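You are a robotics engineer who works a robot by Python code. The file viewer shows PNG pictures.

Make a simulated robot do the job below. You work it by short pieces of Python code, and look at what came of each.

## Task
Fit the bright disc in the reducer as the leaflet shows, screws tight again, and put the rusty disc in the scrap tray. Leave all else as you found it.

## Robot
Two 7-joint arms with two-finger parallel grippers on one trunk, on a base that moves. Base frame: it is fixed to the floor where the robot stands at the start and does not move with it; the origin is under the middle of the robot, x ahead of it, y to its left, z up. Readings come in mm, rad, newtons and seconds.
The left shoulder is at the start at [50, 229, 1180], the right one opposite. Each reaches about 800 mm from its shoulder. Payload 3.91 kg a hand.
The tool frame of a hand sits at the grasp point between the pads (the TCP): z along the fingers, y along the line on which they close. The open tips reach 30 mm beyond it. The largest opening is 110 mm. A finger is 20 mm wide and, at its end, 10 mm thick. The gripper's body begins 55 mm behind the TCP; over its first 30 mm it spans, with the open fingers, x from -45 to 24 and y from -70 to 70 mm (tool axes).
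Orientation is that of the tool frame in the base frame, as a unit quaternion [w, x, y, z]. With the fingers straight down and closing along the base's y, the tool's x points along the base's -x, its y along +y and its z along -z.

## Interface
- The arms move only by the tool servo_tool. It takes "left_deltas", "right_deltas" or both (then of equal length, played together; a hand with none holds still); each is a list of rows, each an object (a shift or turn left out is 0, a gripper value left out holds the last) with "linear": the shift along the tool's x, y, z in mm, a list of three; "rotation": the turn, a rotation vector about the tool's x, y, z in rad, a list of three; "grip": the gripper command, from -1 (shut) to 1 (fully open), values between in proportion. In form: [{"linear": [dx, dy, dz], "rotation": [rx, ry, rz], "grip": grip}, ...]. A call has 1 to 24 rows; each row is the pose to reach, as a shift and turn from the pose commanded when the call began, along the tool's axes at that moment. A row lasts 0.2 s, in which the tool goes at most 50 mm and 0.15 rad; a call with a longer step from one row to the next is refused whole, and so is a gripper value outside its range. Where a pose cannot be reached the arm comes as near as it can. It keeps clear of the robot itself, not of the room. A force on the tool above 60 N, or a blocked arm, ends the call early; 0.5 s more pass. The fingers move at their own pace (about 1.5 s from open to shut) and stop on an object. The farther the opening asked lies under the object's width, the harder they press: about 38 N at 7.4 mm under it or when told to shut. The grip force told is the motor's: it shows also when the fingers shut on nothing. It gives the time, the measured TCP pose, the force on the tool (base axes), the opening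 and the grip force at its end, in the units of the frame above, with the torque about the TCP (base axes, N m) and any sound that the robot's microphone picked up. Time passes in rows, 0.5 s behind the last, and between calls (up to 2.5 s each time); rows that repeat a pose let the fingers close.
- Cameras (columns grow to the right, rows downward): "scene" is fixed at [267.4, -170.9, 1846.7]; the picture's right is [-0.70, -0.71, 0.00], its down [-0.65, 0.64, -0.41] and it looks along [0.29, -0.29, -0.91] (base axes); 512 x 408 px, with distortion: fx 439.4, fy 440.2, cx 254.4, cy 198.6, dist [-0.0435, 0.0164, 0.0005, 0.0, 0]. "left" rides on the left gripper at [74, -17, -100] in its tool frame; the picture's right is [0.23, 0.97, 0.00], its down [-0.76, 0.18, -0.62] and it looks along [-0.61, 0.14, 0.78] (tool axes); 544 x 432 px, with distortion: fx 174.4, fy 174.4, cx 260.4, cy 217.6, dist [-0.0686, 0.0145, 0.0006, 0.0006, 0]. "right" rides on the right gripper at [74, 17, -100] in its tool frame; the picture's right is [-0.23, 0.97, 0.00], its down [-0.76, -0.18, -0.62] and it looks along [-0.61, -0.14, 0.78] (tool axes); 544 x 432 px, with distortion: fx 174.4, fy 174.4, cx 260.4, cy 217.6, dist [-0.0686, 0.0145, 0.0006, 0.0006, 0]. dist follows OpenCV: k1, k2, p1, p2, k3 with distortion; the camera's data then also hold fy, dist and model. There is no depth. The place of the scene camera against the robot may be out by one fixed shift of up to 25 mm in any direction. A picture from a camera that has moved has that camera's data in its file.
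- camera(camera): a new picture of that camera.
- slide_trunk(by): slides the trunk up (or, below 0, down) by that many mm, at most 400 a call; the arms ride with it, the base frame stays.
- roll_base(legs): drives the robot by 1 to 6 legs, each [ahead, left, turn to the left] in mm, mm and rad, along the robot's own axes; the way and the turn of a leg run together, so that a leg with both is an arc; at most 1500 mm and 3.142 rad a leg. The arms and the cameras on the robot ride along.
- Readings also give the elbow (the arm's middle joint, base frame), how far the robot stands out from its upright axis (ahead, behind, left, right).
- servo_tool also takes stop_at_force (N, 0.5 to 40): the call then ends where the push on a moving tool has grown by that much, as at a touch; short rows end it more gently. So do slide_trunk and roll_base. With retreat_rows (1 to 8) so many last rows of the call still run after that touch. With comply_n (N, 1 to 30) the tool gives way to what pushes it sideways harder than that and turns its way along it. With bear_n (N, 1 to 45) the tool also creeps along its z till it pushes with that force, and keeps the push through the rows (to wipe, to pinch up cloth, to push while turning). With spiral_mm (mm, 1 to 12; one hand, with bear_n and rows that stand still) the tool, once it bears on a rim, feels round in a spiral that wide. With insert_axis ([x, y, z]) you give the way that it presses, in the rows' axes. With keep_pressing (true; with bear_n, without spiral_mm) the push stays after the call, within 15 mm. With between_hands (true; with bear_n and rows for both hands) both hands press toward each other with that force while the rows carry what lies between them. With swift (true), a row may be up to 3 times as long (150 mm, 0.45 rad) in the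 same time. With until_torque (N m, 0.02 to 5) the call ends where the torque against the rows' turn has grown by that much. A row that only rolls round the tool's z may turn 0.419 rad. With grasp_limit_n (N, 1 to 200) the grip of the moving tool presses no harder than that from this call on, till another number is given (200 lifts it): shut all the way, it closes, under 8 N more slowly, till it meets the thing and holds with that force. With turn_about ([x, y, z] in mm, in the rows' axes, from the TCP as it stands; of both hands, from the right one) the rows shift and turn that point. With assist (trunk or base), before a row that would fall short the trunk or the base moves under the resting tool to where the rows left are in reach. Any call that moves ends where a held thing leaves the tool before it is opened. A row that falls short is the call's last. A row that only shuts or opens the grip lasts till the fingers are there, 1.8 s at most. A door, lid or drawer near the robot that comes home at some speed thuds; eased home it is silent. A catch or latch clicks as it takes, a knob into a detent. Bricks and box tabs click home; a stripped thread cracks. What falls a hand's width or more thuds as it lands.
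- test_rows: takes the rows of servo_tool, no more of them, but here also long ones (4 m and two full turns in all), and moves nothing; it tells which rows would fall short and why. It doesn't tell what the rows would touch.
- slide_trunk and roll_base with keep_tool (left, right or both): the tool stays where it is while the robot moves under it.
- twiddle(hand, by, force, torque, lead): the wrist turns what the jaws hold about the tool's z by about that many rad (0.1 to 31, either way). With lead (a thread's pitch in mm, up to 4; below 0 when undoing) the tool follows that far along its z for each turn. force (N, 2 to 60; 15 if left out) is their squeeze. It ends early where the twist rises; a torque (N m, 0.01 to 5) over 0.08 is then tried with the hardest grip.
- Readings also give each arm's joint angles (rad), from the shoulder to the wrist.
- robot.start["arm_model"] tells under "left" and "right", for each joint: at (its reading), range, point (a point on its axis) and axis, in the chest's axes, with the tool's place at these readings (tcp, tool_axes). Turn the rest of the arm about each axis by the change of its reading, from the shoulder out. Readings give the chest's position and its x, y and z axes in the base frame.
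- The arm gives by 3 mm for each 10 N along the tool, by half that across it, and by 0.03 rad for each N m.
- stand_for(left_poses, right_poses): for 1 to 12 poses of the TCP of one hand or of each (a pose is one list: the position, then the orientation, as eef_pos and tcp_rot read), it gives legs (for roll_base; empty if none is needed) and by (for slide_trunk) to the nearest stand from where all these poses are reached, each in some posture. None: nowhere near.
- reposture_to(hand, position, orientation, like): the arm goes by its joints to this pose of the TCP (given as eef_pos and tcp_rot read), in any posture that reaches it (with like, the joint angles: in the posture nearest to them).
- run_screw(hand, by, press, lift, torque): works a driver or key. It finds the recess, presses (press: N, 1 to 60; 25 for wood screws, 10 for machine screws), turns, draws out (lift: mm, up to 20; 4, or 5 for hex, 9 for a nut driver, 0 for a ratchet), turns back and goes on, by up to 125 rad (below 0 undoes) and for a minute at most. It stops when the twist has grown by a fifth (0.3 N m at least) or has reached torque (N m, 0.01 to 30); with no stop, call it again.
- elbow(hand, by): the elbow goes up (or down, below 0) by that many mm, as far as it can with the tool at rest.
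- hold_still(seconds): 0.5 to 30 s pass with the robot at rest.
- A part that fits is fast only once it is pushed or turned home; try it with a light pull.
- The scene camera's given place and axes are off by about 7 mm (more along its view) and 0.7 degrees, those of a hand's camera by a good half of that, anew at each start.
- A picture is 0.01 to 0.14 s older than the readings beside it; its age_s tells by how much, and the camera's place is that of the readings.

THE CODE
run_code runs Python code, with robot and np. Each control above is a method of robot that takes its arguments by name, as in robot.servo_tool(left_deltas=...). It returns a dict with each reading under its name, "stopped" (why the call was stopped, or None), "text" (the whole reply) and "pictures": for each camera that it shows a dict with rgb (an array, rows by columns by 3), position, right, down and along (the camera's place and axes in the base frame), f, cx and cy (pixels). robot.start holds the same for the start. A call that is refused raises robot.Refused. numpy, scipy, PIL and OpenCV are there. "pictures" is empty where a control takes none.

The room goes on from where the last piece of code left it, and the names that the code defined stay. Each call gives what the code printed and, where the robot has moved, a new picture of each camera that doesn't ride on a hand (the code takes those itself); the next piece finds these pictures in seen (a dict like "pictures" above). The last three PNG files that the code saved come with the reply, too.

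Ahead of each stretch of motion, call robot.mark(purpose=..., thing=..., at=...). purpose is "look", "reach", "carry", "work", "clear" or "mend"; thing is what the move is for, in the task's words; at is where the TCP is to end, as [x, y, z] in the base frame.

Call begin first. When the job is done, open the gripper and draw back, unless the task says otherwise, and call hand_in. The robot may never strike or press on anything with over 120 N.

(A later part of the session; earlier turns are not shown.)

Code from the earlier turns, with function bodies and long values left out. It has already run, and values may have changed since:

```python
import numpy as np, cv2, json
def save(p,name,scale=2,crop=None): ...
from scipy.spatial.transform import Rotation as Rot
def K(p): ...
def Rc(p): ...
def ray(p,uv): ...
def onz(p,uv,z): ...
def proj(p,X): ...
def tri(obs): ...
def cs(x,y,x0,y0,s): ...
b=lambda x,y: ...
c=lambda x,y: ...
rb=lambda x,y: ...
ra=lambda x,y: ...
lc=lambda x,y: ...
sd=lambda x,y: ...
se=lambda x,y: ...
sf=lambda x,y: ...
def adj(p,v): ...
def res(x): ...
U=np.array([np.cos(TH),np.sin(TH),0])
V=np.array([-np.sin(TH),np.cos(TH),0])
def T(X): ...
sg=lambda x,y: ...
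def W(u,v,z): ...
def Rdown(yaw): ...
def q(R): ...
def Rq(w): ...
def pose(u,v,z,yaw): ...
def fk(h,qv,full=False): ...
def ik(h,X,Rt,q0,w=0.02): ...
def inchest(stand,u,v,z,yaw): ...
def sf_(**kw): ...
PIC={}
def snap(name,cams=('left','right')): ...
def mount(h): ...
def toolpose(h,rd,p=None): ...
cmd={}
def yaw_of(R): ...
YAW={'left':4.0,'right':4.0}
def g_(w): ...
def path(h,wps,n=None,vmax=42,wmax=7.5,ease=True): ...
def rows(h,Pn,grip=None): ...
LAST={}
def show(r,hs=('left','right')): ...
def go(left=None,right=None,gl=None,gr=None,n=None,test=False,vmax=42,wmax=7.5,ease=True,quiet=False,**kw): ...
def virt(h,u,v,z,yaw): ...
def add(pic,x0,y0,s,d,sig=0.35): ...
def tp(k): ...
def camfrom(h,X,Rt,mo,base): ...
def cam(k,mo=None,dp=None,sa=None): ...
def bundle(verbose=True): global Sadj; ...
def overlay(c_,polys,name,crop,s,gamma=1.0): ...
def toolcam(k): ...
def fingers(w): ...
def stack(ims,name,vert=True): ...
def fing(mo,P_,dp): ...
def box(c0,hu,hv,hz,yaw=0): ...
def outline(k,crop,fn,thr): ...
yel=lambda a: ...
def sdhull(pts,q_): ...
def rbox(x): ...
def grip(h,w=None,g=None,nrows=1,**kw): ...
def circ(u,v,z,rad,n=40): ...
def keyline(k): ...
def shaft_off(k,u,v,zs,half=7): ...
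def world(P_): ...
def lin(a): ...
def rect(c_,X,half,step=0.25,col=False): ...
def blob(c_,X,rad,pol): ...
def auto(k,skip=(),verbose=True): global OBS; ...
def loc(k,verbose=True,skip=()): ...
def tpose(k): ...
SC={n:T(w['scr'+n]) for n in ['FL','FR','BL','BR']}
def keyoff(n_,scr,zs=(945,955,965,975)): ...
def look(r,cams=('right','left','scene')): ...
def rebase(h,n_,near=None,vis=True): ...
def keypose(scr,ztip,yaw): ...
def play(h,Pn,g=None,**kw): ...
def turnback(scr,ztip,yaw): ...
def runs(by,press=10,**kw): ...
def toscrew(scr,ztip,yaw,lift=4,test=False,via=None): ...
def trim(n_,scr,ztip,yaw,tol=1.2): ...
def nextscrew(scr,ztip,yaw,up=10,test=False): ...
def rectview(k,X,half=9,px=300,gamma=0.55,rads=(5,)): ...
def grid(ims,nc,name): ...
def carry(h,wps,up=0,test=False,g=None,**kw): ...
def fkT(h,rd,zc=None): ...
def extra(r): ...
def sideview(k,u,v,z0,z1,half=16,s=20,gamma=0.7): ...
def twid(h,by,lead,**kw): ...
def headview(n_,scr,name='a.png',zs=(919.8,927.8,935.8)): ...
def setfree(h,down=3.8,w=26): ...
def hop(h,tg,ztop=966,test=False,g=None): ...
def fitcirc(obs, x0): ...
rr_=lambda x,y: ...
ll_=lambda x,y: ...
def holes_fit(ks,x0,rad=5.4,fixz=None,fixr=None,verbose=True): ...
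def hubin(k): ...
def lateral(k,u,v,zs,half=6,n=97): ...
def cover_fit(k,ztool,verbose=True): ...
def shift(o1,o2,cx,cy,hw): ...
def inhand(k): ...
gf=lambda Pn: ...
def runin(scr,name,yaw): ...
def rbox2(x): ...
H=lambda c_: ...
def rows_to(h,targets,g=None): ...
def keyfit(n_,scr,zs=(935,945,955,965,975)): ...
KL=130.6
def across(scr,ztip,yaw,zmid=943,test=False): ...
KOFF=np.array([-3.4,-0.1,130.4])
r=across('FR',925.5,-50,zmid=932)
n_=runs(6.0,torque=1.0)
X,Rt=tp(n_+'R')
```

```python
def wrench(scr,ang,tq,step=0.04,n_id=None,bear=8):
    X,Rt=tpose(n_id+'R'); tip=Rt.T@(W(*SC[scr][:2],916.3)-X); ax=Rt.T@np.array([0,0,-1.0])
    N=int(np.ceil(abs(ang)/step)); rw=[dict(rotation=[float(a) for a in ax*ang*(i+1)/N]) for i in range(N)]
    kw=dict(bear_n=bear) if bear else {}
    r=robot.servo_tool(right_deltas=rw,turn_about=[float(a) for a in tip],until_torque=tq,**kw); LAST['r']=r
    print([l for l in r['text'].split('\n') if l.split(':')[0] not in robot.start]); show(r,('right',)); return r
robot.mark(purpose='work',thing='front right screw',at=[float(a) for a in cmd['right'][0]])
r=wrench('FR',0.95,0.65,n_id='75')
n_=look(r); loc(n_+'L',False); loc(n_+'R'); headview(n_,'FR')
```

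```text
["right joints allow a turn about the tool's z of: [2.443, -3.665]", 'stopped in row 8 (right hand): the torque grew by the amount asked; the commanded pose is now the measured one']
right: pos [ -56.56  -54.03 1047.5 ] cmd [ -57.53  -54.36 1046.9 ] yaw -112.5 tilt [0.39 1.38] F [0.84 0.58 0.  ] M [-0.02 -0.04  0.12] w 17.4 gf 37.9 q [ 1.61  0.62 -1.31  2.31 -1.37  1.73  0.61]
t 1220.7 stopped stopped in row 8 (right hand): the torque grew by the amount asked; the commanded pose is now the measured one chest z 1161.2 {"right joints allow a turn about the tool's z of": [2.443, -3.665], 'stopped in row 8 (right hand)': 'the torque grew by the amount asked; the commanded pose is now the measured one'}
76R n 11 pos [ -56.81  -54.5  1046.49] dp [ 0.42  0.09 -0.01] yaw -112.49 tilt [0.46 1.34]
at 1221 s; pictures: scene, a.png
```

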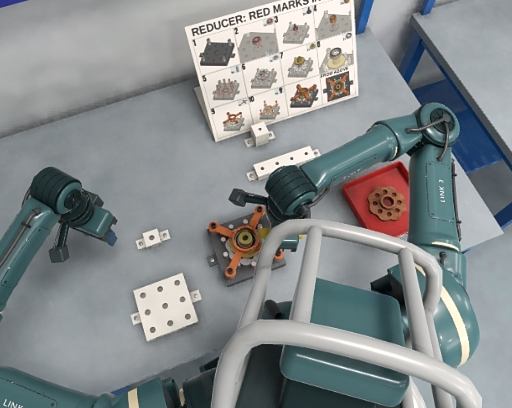

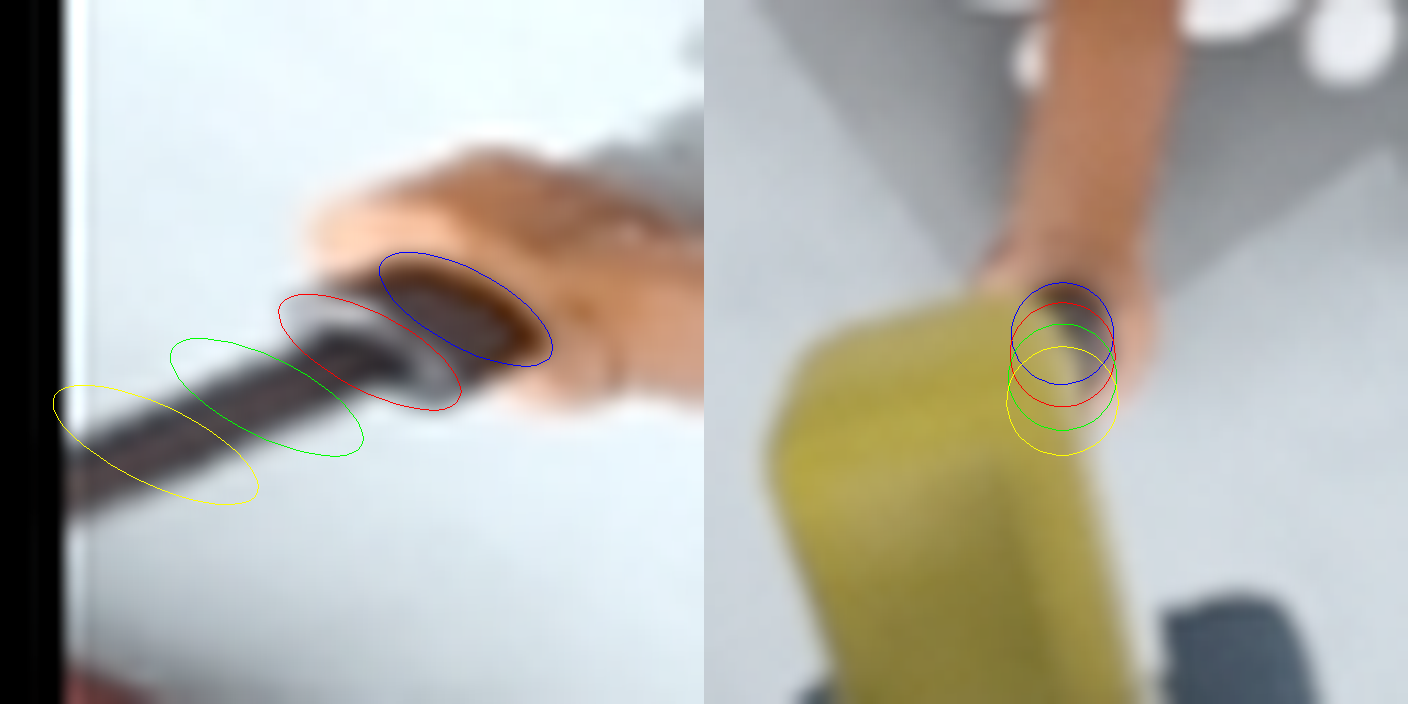

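```python
r=wrench('FR',0.21,0.8,step=0.03,n_id='76')
n_=look(r); loc(n_+'L',False); loc(n_+'R'); headview(n_,'FR')
```

```text
["right joints allow a turn about the tool's z of: [2.269, -3.84]"]
right: pos [ -56.69  -53.98 1047.5 ] cmd [ -57.53  -54.36 1046.9 ] yaw -123.0 tilt [0.93 1.39] F [ 1.   -2.07  8.3 ] M [-0.07  0.01  0.89] w 17.5 gf 38.1 q [ 1.62  0.62 -1.32  2.32 -1.37  1.72  0.79]
t 1223.3 stopped None chest z 1161.4 {"right joints allow a turn about the tool's z of": [2.269, -3.84]}
77R n 11 pos [ -56.92  -54.44 1046.73] dp [0.4  0.12 0.03] yaw -122.41 tilt [0.9  1.39]
at 1223 s; pictures: scene, a.png
```

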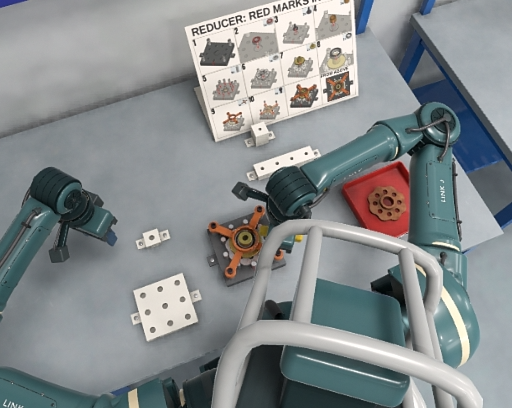

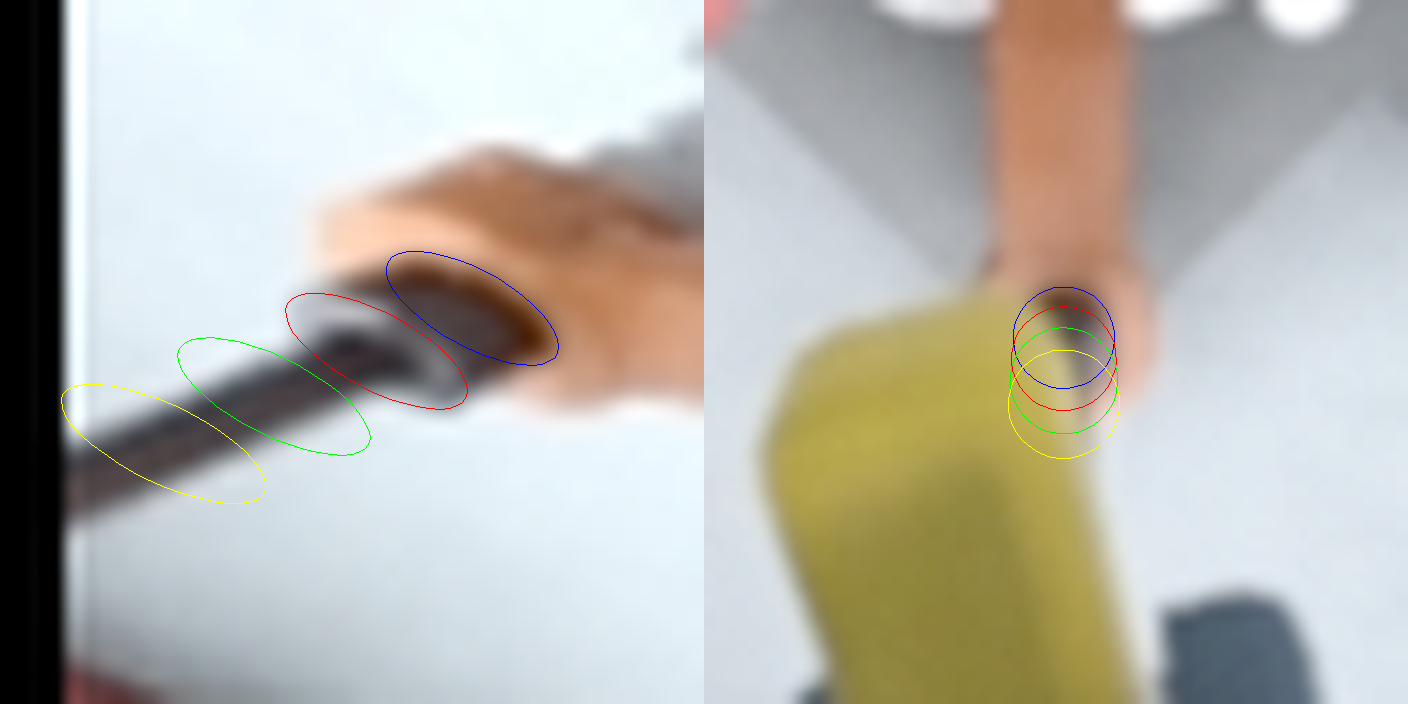

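```python
KOFF=np.array([-3.7,0.0,130.4])
rebase('right','77'); X,R=cmd['right']
# commanded pose leads the measured one: 0.027 rad of twist, ~2.4 mm of push
Xc=X+R.apply([0,0,2.0]); Rc=R*Rot.from_rotvec([0,0,0.02]); y0=YAW['right']-1.1
tipW=X+R.apply(KOFF); Rb=Rot.from_rotvec([0,0,0.09])   # base frame, anticlockwise seen from above
R1=Rb*Rc; X1=tipW+Rb.apply(X-tipW)
def row(Xn,Rn): return dict(linear=[float(a) for a in Rc.inv().apply(Xn-Xc)],rotation=[float(a) for a in (Rc.inv()*Rn).as_rotvec()])
pre=[row(X1,R1),row(X1+[0,0,4],R1),row(X1+[0,0,10],R1)]
p=np.array(keypose('BL',925.5,-50)); a=np.r_[T(X1+[0,0,10]),y0+np.degrees(0.09)]
m1=a+(p-a)*0.2; m2=a+(p-a)*0.8; m1[2]=m2[2]=943+KL
cmd['right']=(X1+[0,0,10],R1); YAW['right']=a[3]
Pn=path('right',[tuple(m1),tuple(m2),tuple(p)],wmax=8.2)
cmd['right']=(Xc,Rc); rw=pre+rows('right',Pn)
print(len(rw),robot.test_rows(right_deltas=rw)['text']); print(np.round(Pn,1))
robot.mark(purpose='reach',thing='back left screw',at=[float(a) for a in W(*p[:3])])
r=robot.servo_tool(right_deltas=rw); LAST['r']=r; cmd['right']=(W(*p[:3]),Rdown(-50)); YAW['right']=-50; show(r,('right',))
n_=look(r); keyoff(n_,'BL',(940,948,956)); keyfit(n_,'BL',(932,940,950,960,970,980)); headview(n_,'BL')
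X,Rt=tpose(n_+'R'); print('tip err',T(X+Rt@KOFF)[:2]-SC['BL'][:2],T(X+Rt@KOFF)[2])
```

```text
77R n 11 pos [ -56.92  -54.44 1046.73] dp [0.39 0.12 0.03] yaw -122.41 tilt [0.9  1.39]
13 every row is in reach
[[ -50.   -47.2 1063.9 -114. ]
 [ -37.6  -33.9 1073.3 -106.1]
 [ -25.1  -20.6 1073.6  -98.2]
 [ -12.6   -7.3 1073.6  -90.3]
 [  -0.1    5.9 1073.6  -82.4]
 [  12.4   19.2 1073.6  -74.5]
 [  24.9   32.5 1073.6  -66.6]
 [  37.4   45.7 1070.1  -58.7]
 [  46.8   55.7 1060.6  -52.8]
 [  51.2   60.3 1055.9  -50. ]]
right: pos [  52.12   57.69 1055.1 ] cmd [  51.16   60.34 1055.9 ] yaw -50.8 tilt [0. 0.] F [ 0.13 -0.05 -1.1 ] M [-0.01 -0.01  0.03] w 17.2 gf 37.6 q [ 1.68  0.23 -1.43  1.67 -1.45  1.72 -0.73]
t 1226.3 stopped None chest z 1161.4 {"right joints allow a turn about the tool's z of": [4.363, -2.269]}
Traceback (most recent call last):
  File "code28", line 30, in auto
    c_=cam(k); w=world(PAR); got={}
  File "code18", line 50, in cam
    X,Rt=tp(k); return camfrom(h,X+dp[:3],Rot.from_rotvec(dp[3:]).as_matrix()@Rt,mo,p)
         ~~^^^
  File "code18", line 40, in tp
    if k not in TP: h=PIC[k]['cam']; X,R=toolpose(h,RD[k[:-1]],PIC[k]); TP[k]=(X,R.as_matrix())
                                         ~~~~~~~~^^^^^^^^^^^^^^^^^^^^^
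  File "code14", line 9, in toolpose
    Rt=Rc(p).T@MR[h]; Rs.append(Rt); Xs.append(p['position']-Rt@mount(h))
       ~~^^^
TypeError: 'scipy.spatial.transform._rotation.Rotation' object is not callable
at 1226 s; pictures: scene
```

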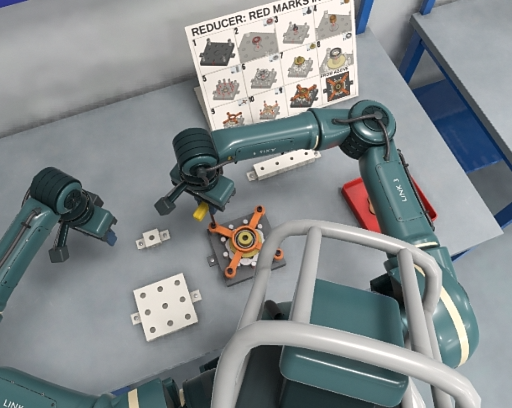

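```python
import linecache,re,types
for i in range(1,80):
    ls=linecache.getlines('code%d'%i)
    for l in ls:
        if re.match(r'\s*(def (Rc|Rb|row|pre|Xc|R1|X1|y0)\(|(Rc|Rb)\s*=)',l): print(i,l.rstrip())
used=set()
for k,f in list(globals().items()):
    if isinstance(f,types.FunctionType):
        for nm in ('Rc','Rb','row','pre','Xc','R1','X1','y0','tipW','m1','m2'):
            if nm in f.__code__.co_names: used.add((k,nm))
print(used)
```

```text
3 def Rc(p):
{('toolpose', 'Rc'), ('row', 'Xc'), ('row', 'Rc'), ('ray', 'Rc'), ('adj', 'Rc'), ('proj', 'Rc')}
at 1226 s; pictures: none, as the robot has not moved
```

```python
ls=linecache.getlines('code3'); i=[j for j,l in enumerate(ls) if l.startswith('def Rc(')][0]
src=ls[i]
j=i+1
while ls[j].startswith((' ','\t')): src+=ls[j]; j+=1
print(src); exec(src)
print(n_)
keyoff(n_,'BL',(940,948,956)); keyfit(n_,'BL',(932,940,950,960,970,980)); headview(n_,'BL')
X,Rt=tpose(n_+'R'); print('tip err',T(X+Rt@KOFF)[:2]-SC['BL'][:2],T(X+Rt@KOFF)[2])
```

```text
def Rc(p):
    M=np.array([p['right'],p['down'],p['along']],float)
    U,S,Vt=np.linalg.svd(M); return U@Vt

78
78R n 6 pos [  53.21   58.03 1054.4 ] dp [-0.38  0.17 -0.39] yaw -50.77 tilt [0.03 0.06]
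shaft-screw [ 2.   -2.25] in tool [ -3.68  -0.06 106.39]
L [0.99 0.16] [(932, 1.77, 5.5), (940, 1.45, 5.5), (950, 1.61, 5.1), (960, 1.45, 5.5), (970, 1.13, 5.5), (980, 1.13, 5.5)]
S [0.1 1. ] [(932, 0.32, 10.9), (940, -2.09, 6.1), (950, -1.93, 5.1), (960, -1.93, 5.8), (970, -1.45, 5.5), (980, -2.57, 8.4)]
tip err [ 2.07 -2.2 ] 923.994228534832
at 1226 s; pictures: a.png
```

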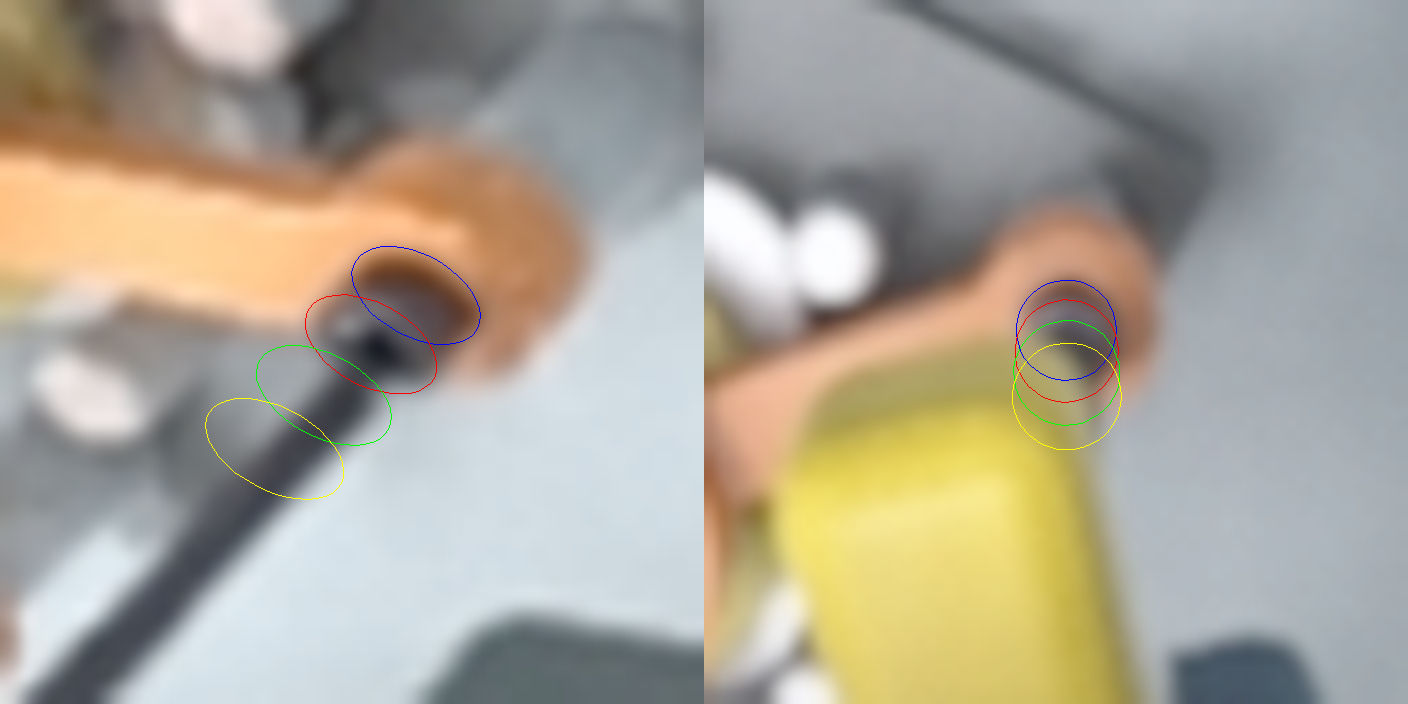

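```python
robot.mark(purpose='reach',thing='back left screw',at=[float(a) for a in W(*keypose('BL',925.5,-50.8)[:3])])
X,Rt=tpose('78R'); e=W(*SC['BL'][:2],925.5)-(X+Rt@KOFF); e[:2]*=0.93
r=robot.servo_tool(right_deltas=[dict(linear=[float(a) for a in Rt.T@e])]); LAST['r']=r; show(r,('right',))
n_=look(r); keyoff(n_,'BL',(940,948,956)); headview(n_,'BL')
X,Rt=tpose(n_+'R'); print('tip err',T(X+Rt@KOFF)[:2]-SC['BL'][:2],T(X+Rt@KOFF)[2])
```

```text
right: pos [  50.28   60.92 1056.8 ] cmd [  51.16   60.34 1055.9 ] yaw -50.8 tilt [-0.03 -0.11] F [ 0.43 -0.25  0.  ] M [ 0.03 -0.01 -0.02] w 17.2 gf 37.9 q [ 1.68  0.23 -1.42  1.67 -1.45  1.73 -0.72]
t 1226.7 stopped None chest z 1161.5 {"right joints allow a turn about the tool's z of": [4.363, -2.269]}
79R n 5 pos [  51.11   60.35 1055.46] dp [ 0.36 -0.47 -1.68] yaw -50.90 tilt [0.01 0.01]
shaft-screw [-0.16 -0.22] in tool [ -3.81  -0.2  107.46]
tip err [-0.07 -0.01] 925.06335948594
at 1227 s; pictures: scene, a.png
```

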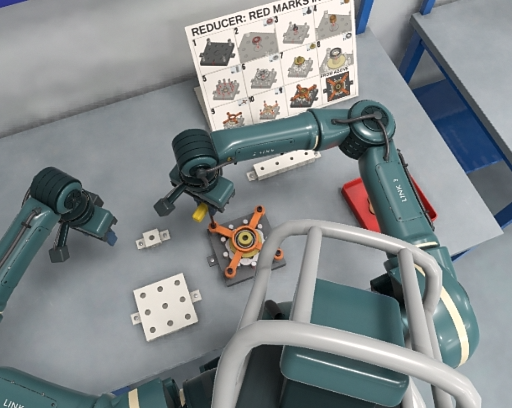

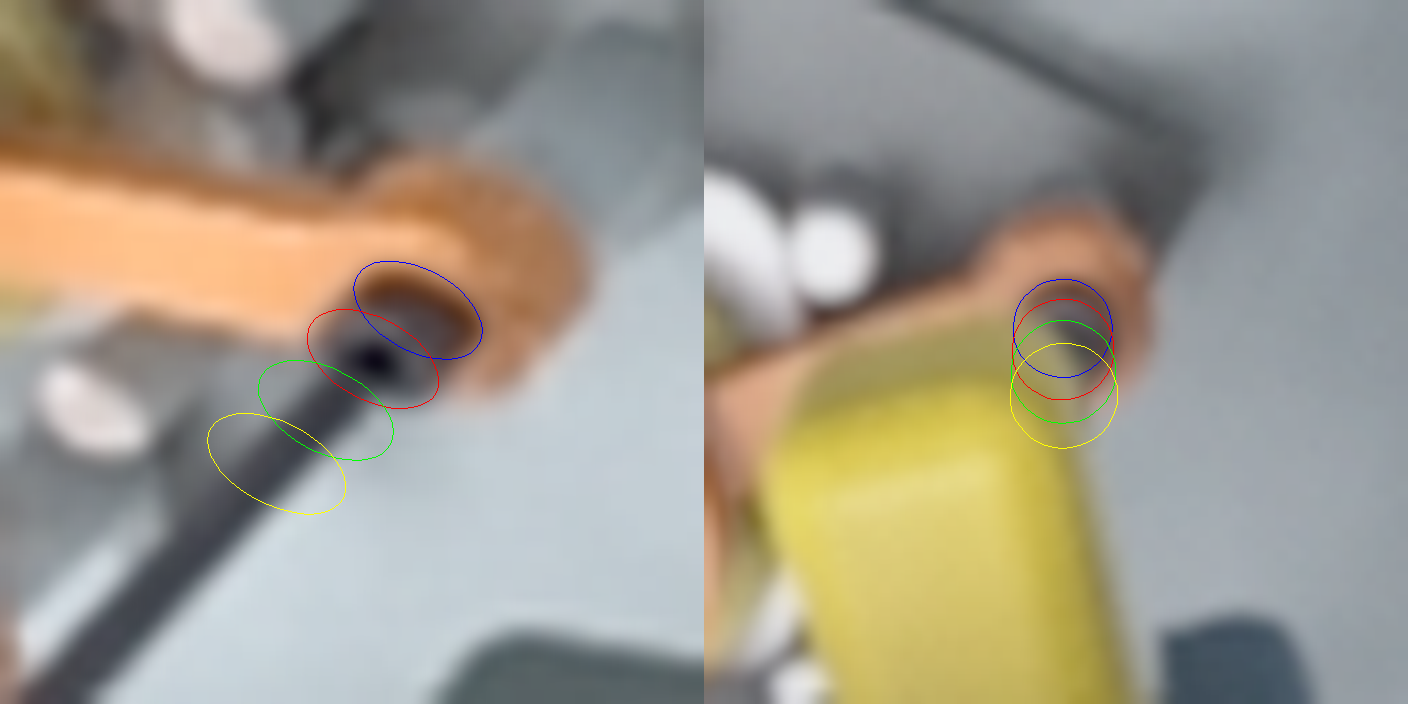

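```python
robot.mark(purpose='work',thing='back left screw',at=[float(a) for a in W(*keypose('BL',916.5,-50)[:3])])
n_=runs(6.0,torque=1.0)
headview(n_,'BL')
X,Rt=tpose(n_+'R'); print('tip in tool',Rt.T@(W(*SC['BL'][:2],916.3)-X))
X,Rt=tp(n_+'R'); print('tip in tool raw',Rt.T@(W(*SC['BL'][:2],916.3)-X))
```

```text
['turned: 0.332']
right: pos [  52.87   58.23 1047.1 ] cmd [  51.16   60.34 1055.9 ] yaw -86.4 tilt [-0.18  1.46] F [ 1.14 -0.38 -0.2 ] M [ 0.   -0.01  0.01] w 17.4 gf 38.3 q [ 1.67  0.25 -1.45  1.68 -1.45  1.69 -0.11]
t 1244.8 stopped the grip bears no more twist chest z 1161.3 {'turned': 0.332}
80R n 10 pos [  53.78   58.61 1046.84] dp [ 0.45 -0.06  0.02] yaw -86.55 tilt [-0.18  1.37]
tip [ 53.59  58.04 916.39] yaw -86.55280168951828
tip in tool [ -4.24  -0.09 130.48]
tip in tool raw [ -4.18   0.37 130.46]
at 1245 s; pictures: scene, a.png
```

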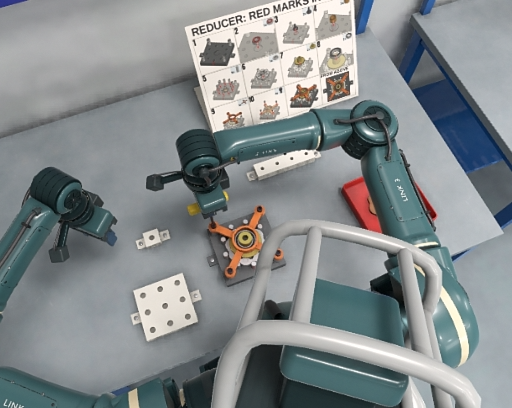

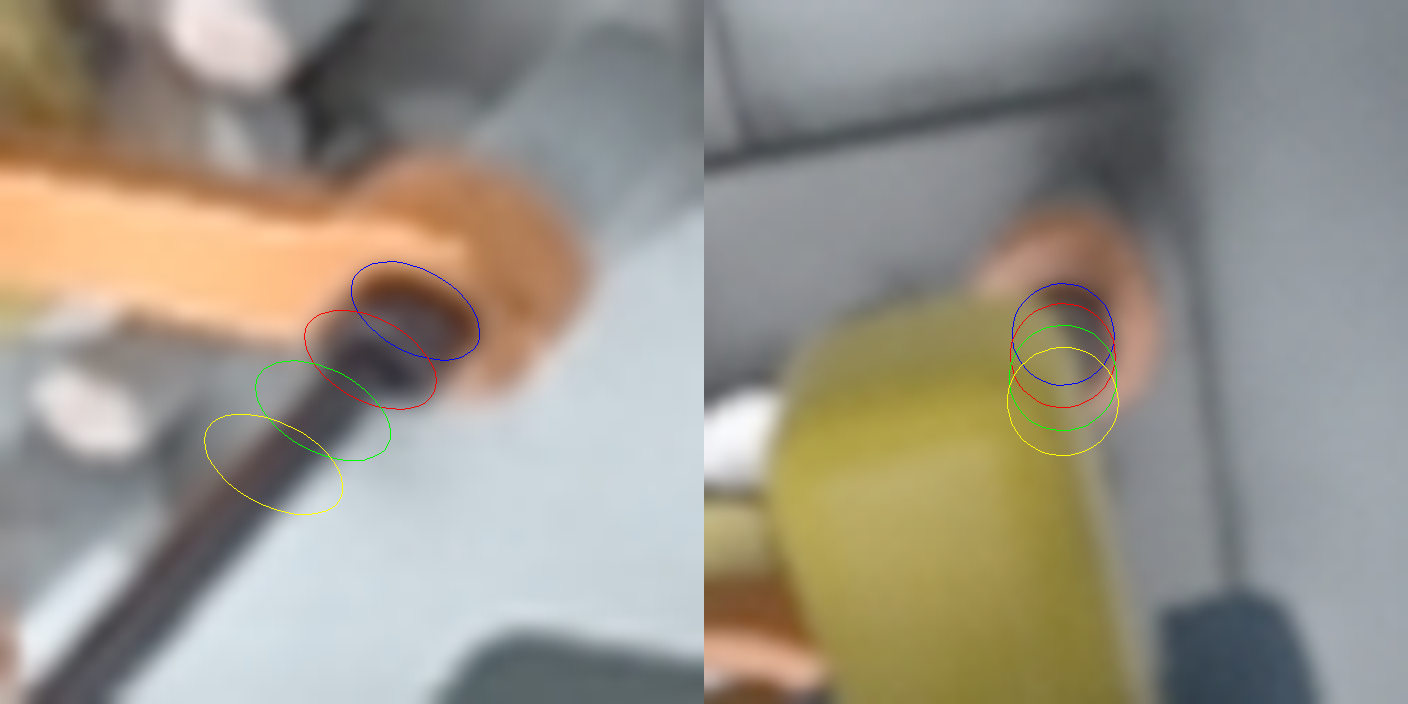

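```python
robot.mark(purpose='work',thing='back left screw',at=[float(a) for a in cmd['right'][0]])
r=wrench('BL',0.24,0.88,step=0.02,n_id='80',bear=0)
n_=look(r); loc(n_+'L',False); loc(n_+'R'); headview(n_,'BL')
```

```text
["right joints allow a turn about the tool's z of: [2.967, -2.967]", 'stopped in row 11 (right hand): the torque grew by the amount asked; the commanded pose is now the measured one']
right: pos [  52.96   58.27 1047.1 ] cmd [  53.78   58.61 1046.84] yaw -97.1 tilt [0.02 1.56] F [ 0.49 -0.12  0.  ] M [0.09 0.01 0.4 ] w 17.5 gf 37.5 q [ 1.68  0.25 -1.45  1.69 -1.45  1.68  0.07]
t 1248.5 stopped stopped in row 11 (right hand): the torque grew by the amount asked; the commanded pose is now the measured one chest z 1161.4 {"right joints allow a turn about the tool's z of": [2.967, -2.967], 'stopped in row 11 (right hand)': 'the torque grew by the amount asked; the commanded pose is now the measured one'}
81R n 13 pos [  53.99   58.5  1046.99] dp [ 0.08 -0.48 -0.16] yaw -97.15 tilt [0.16 1.5 ]
at 1248 s; pictures: scene, a.png
```

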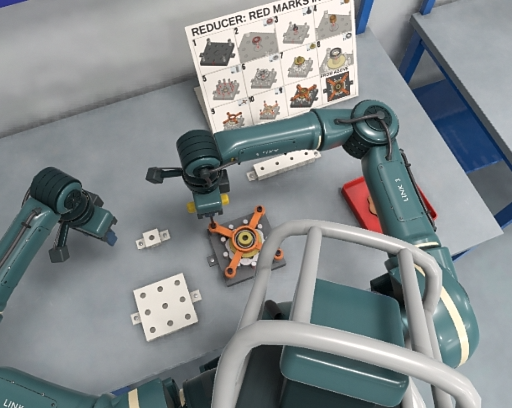

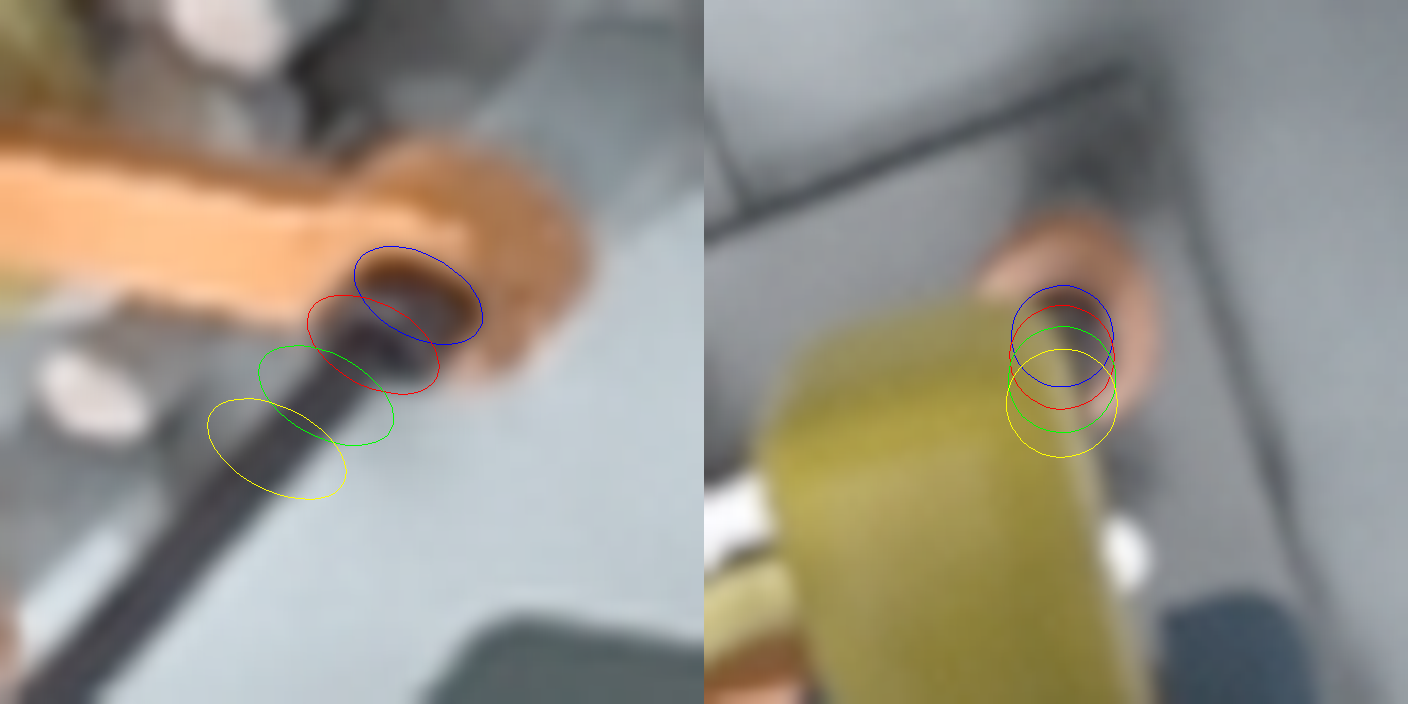

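```python
KOFF=np.array([-3.9,-0.1,130.4]); LEAN=Rot.from_rotvec([0,np.radians(1.3),0])
rebase('right','81'); Xa,Ra=cmd['right']; ya=YAW['right']
def keyup(u,v,ztip,yaw):
    R_=Rdown(yaw)*LEAN; return W(u,v,ztip)-R_.apply(KOFF),R_
def relrow(X0_,R0_,Xn,Rn,g=None):
    d=dict(linear=[float(a) for a in R0_.inv().apply(Xn-X0_)],rotation=[float(a) for a in (R0_.inv()*Rn).as_rotvec()])
    if g is not None: d['grip']=g
    return d
tw=Xa+Ra.apply(KOFF); rb_=Rot.from_rotvec([0,0,0.06]); Rr=rb_*Ra; Xr=tw+rb_.apply(Xa-tw)
rw=[relrow(Xa,Ra,Xr+[0,0,dz],Rr) for dz in (0,4,11)]
t0=T(tw)+[0,0,11]; t1=np.r_[SC['K'][:2],905.0]; y0_=ya+np.degrees(0.06)
for s in [0.05,0.17,0.32,0.47,0.62,0.77,0.90,0.975,1.0]:
    q=t0+(t1-t0)*s; q[2]=np.interp(s,[0,0.17,0.62,0.9,0.975,1],[t0[2],940,940,922,911,905])
    rw.append(relrow(Xa,Ra,*keyup(*q,y0_+(-89.7-y0_)*s)))
print(robot.test_rows(right_deltas=rw)['text'])
XK5,RK5=keyup(*t1,-89.7)
robot.mark(purpose='carry',thing='hex key to its stand',at=[float(a) for a in keyup(*SC['K'][:2],855,-89.7)[0]])
r=robot.servo_tool(right_deltas=rw); LAST['r']=r; cmd['right']=(XK5,RK5); YAW['right']=-89.7; show(r,('right',))
n_=look(r); X,Rt=loc(n_+'R'); print('tip',T(X+Rt@KOFF),SC['K'])
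X,Rt=tp(n_+'R'); print('tip raw',T(X+Rt@KOFF))
ims=[]
for k,hw,s in [(n_+'S',24,14),(n_+'R',42,8),(n_+'L',16,21)]:
    c_=cam(k); uv=proj(c_,W(*SC['K'][:2],903))[0].round().astype(int)
    pl=[(circ(*SC['K'][:2],z,4),col) for z,col in [(898.9,(255,0,0)),(905,(0,255,0)),(935,(0,0,255))]]
    ims.append(overlay(c_,pl,None,(uv[0]-hw,uv[1]-hw,uv[0]+hw,uv[1]+hw),s,0.9))
stack([im.resize((640,640)) for im in ims],'a.png',False)
keyfit(n_,'K',(912,920,930,940,950))
```

```text
81R n 13 pos [  53.99   58.5  1046.99] dp [ 0.08 -0.48 -0.17] yaw -97.15 tilt [0.16 1.5 ]
every row is in reach
right: pos [ 270.51 -134.41 1033.9 ] cmd [ 269.43 -135.45 1035.45] yaw -89.0 tilt [0.14 1.27] F [-0.4  -0.83 -1.1 ] M [-0.01 -0.01  0.  ] w 17.2 gf 38.0 q [ 1.64  0.4  -1.48  0.91 -1.57  1.69 -1.  ]
t 1251.4 stopped None chest z 1161.4 {"right joints allow a turn about the tool's z of": [4.014, -1.92]}
82R n 6 pos [ 271.04 -134.98 1034.74] dp [ 0.71 -0.17  0.51] yaw -89.15 tilt [0.09 1.31]
tip [ 271.21 -135.89  904.28] [ 269.34 -136.39  898.94]
tip raw [ 270.48 -136.03  903.78]
L [0.87 0.49] [(912, -4.82, 8.4), (920, 5.14, 7.1), (930, 7.07, 3.2), (940, -6.43, 4.5), (950, -0.48, 13.2)]
S [0.37 0.93] [(912, 0.96, 5.8), (920, 0.8, 6.1), (930, 0.96, 5.8), (940, 1.13, 5.5), (950, 1.13, 5.5)]
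at 1251 s; pictures: scene, a.png
```

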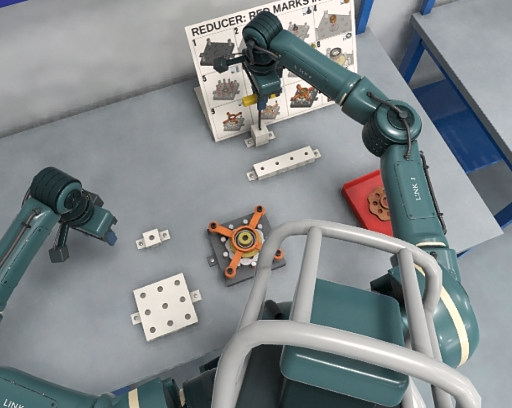

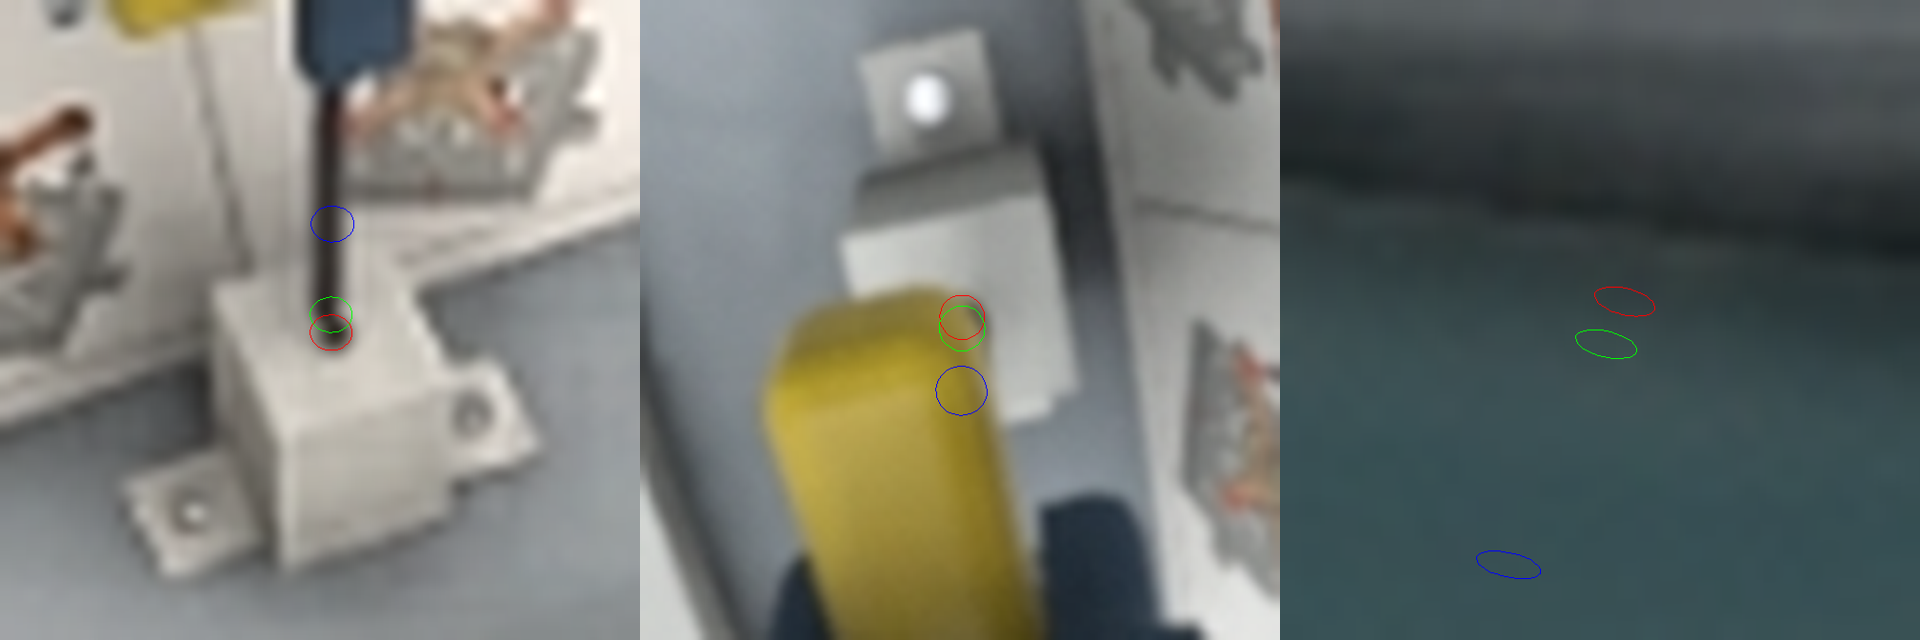

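```python
c_=cam('82R'); uv=proj(c_,W(*SC['K'][:2],903))[0].round().astype(int)
def sq(u,v,h,z,a=0):
    c,s=np.cos(np.radians(a)),np.sin(np.radians(a))
    return np.array([W(u+c*x-s*y,v+s*x+c*y,z) for x,y in [(-h,-h),(h,-h),(h,h),(-h,h),(-h,-h)]])
x0,y0p=uv[0]-42,uv[1]-42; sc=640/84
def bp(px,py,z):
    tgt=np.array([x0+(px-640)/sc-0.5,y0p+py/sc-0.5])
    from scipy.optimize import least_squares
    return least_squares(lambda q:proj(c_,W(q[0],q[1],z))[0]-tgt,SC['K'][:2]).x
cs=[bp(*q,898.94) for q in [(840,238),(1040,193),(1077,388)]]
print(np.round(cs,2),'centre',(cs[0]+cs[2])/2,'check red',bp(962,317,898.94))
m=(cs[0]+cs[2])/2
overlay(c_,[(sq(*m,18,898.94),(255,0,0)),(circ(*m,898.94,3.8),(0,255,0))],'a.png',(uv[0]-30,uv[1]-30,uv[0]+30,uv[1]+30),16,1.0)
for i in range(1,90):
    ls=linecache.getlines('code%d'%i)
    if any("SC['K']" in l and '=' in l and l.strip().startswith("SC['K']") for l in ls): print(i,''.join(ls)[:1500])
```

```text
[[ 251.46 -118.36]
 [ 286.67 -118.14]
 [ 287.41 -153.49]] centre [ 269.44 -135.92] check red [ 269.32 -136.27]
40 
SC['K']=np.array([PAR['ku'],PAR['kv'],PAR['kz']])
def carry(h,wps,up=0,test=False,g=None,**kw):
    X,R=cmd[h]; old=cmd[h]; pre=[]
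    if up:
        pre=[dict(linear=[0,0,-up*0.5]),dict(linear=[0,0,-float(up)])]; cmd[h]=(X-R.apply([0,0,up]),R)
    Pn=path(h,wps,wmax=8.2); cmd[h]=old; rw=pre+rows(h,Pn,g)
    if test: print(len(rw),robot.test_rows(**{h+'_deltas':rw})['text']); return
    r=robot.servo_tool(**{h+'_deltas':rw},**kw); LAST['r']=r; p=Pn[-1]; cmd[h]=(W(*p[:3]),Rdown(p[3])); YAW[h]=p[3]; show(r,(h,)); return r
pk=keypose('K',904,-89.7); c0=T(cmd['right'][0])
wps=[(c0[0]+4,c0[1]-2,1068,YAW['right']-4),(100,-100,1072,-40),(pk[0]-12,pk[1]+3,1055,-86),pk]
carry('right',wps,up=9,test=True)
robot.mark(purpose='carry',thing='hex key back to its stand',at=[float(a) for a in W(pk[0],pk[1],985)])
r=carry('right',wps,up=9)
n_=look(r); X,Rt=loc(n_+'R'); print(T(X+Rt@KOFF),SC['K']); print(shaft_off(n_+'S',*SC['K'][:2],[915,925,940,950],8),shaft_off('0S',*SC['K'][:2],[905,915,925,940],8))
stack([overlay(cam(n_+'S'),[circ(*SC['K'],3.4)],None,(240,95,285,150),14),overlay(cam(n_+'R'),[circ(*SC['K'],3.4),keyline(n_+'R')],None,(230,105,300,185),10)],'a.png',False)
at 1251 s; pictures: a.png
```

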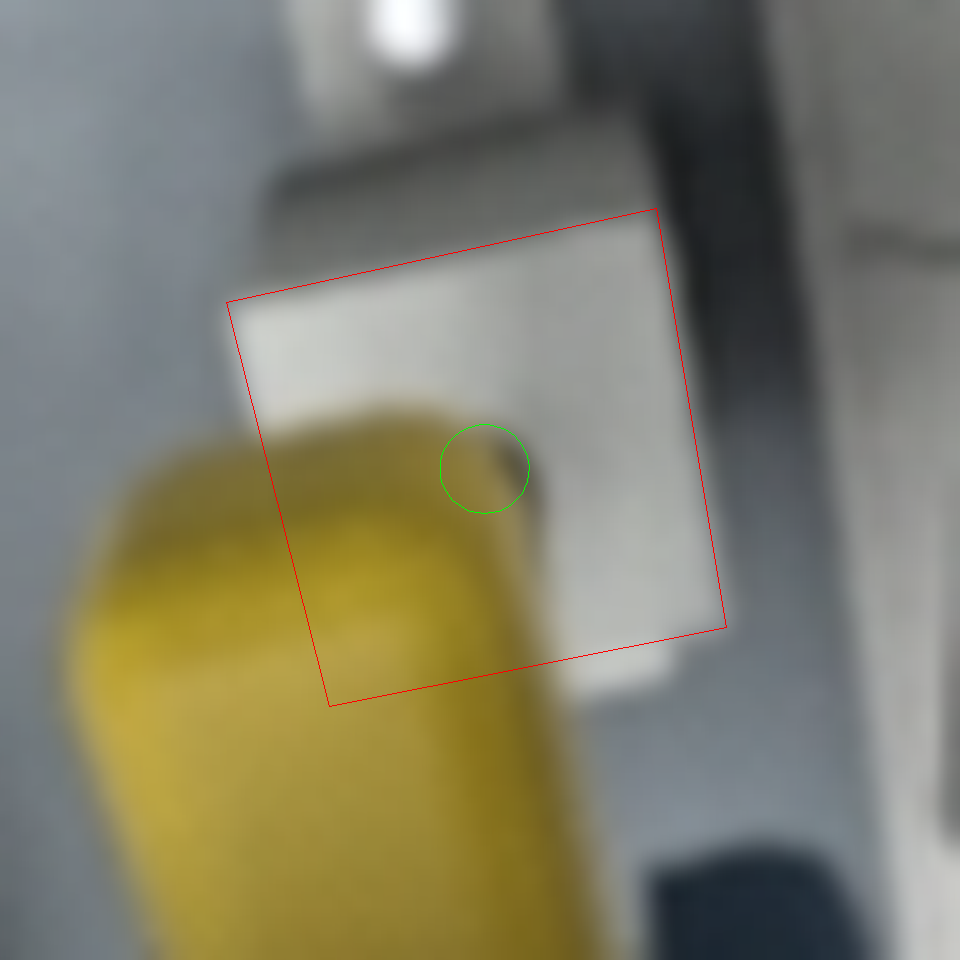

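```python
X,Rt=tpose('82R'); d=-1.65*U-0.3*V
rw=[dict(linear=[float(a) for a in Rt.T@(d*f+np.array([0,0,-z]))]) for f,z in [(1,1.5),(1,3),(1,6),(1,10),(1,15),(1,20),(1,25),(1,30),(1,35),(1,40),(1,45),(1,48.5),(1,51),(1,52.5)]]
robot.mark(purpose='carry',thing='hex key into its stand',at=[float(a) for a in X+d+[0,0,-50]])
r=robot.servo_tool(right_deltas=rw,stop_at_force=5); LAST['r']=r; show(r,('right',))
n_=look(r); X,Rt=loc(n_+'R'); print('tip',T(X+Rt@KOFF),SC['K'])
```

```text
right: pos [ 268.67 -132.92  984.9 ] cmd [ 269.43 -135.45 1035.45] yaw -89.2 tilt [0.11 1.02] F [-0.47 -1.94  1.8 ] M [-0.15 -0.   -0.01] w 17.2 gf 37.7 q [ 1.56  0.41 -1.5   0.95 -1.6   1.61 -0.98]
t 1254.5 stopped None chest z 1161.5 {"right joints allow a turn about the tool's z of": [4.014, -1.92]}
83R n 5 pos [ 269.22 -133.9   984.79] dp [ 0.07 -0.76  0.14] yaw -89.15 tilt [0.11 0.99]
tip [ 269.44 -135.53  854.35] [ 269.34 -136.39  898.94]
at 1255 s; pictures: scene
```

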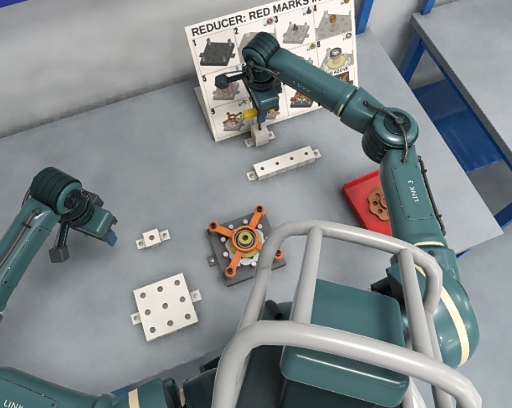

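```python
rebase('right','83'); Xa,Ra=cmd['right']
end=W(150,-230,1095)
robot.mark(purpose='clear',thing='hex key',at=[float(a) for a in end])
g32=g_(32)
rw=[dict(grip=float(g32))]+[relrow(Xa,Ra,Xa+[0,0,dz],Ra,float(g32)) for dz in (8,28,55)]
p0=Xa+[0,0,55]
for s,z,g in [(0.1,1068,g32),(0.33,1085,g_(50)),(0.6,1093,g_(70)),(0.85,1095,g_(90)),(0.97,1095,1.0),(1,1095,1.0),(1,1095,1.0)]:
    q=p0+(end-p0)*s; q[2]=z; rw.append(relrow(Xa,Ra,q,Ra,float(g)))
print(robot.test_rows(right_deltas=rw)['text'])
r=robot.servo_tool(right_deltas=rw); LAST['r']=r; show(r,('right','left'))
print([l for l in r['text'].split('\n') if l.split(':')[0] not in robot.start])
n_=look(r)
from PIL import Image
a0=Image.fromarray(PIC['0S']['rgb']).crop((110,10,450,360)).resize((952,980),Image.BICUBIC)
a1=Image.fromarray(PIC[n_+'S']['rgb']).crop((110,10,450,360)).resize((952,980),Image.BICUBIC)
stack([a0,a1],'a.png',False)
Image.fromarray(PIC[n_+'L']['rgb']).resize((1632,1296),Image.BICUBIC).save('b.png')
Image.fromarray(PIC[n_+'R']['rgb']).resize((1088,864),Image.BICUBIC).save('c.png')
```

```text
83R n 5 pos [ 269.23 -133.9   984.8 ] dp [ 0.07 -0.76  0.15] yaw -89.15 tilt [0.11 0.99]
every row is in reach
right: pos [ 149.1  -231.04 1092.8 ] cmd [ 269.23 -133.9   984.8 ] yaw -89.0 tilt [0.01 1.49] F [-0.21 -0.53  0.1 ] M [-0.04 -0.02 -0.02] w 109.6 gf 0.1 q [ 1.71  0.9  -1.38  1.59 -1.45  1.85 -0.8 ]
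left: pos [  79.41  285.32 1028.5 ] cmd [  80.  285. 1030.] yaw -42.1 tilt [ 0.08 -0.24] F [0.35 0.7  0.4 ] M [-0.04 -0.01 -0.02] w 47.5 gf 0.0 q [ 1.62  0.91 -1.45  1.83  1.64 -1.71  0.12]
t 1257.1 stopped None chest z 1161.4 {"right joints allow a turn about the tool's z of": [3.84, -2.094]}
["right joints allow a turn about the tool's z of: [3.84, -2.094]"]
at 1257 s; pictures: scene, a.png, b.png, c.png
```

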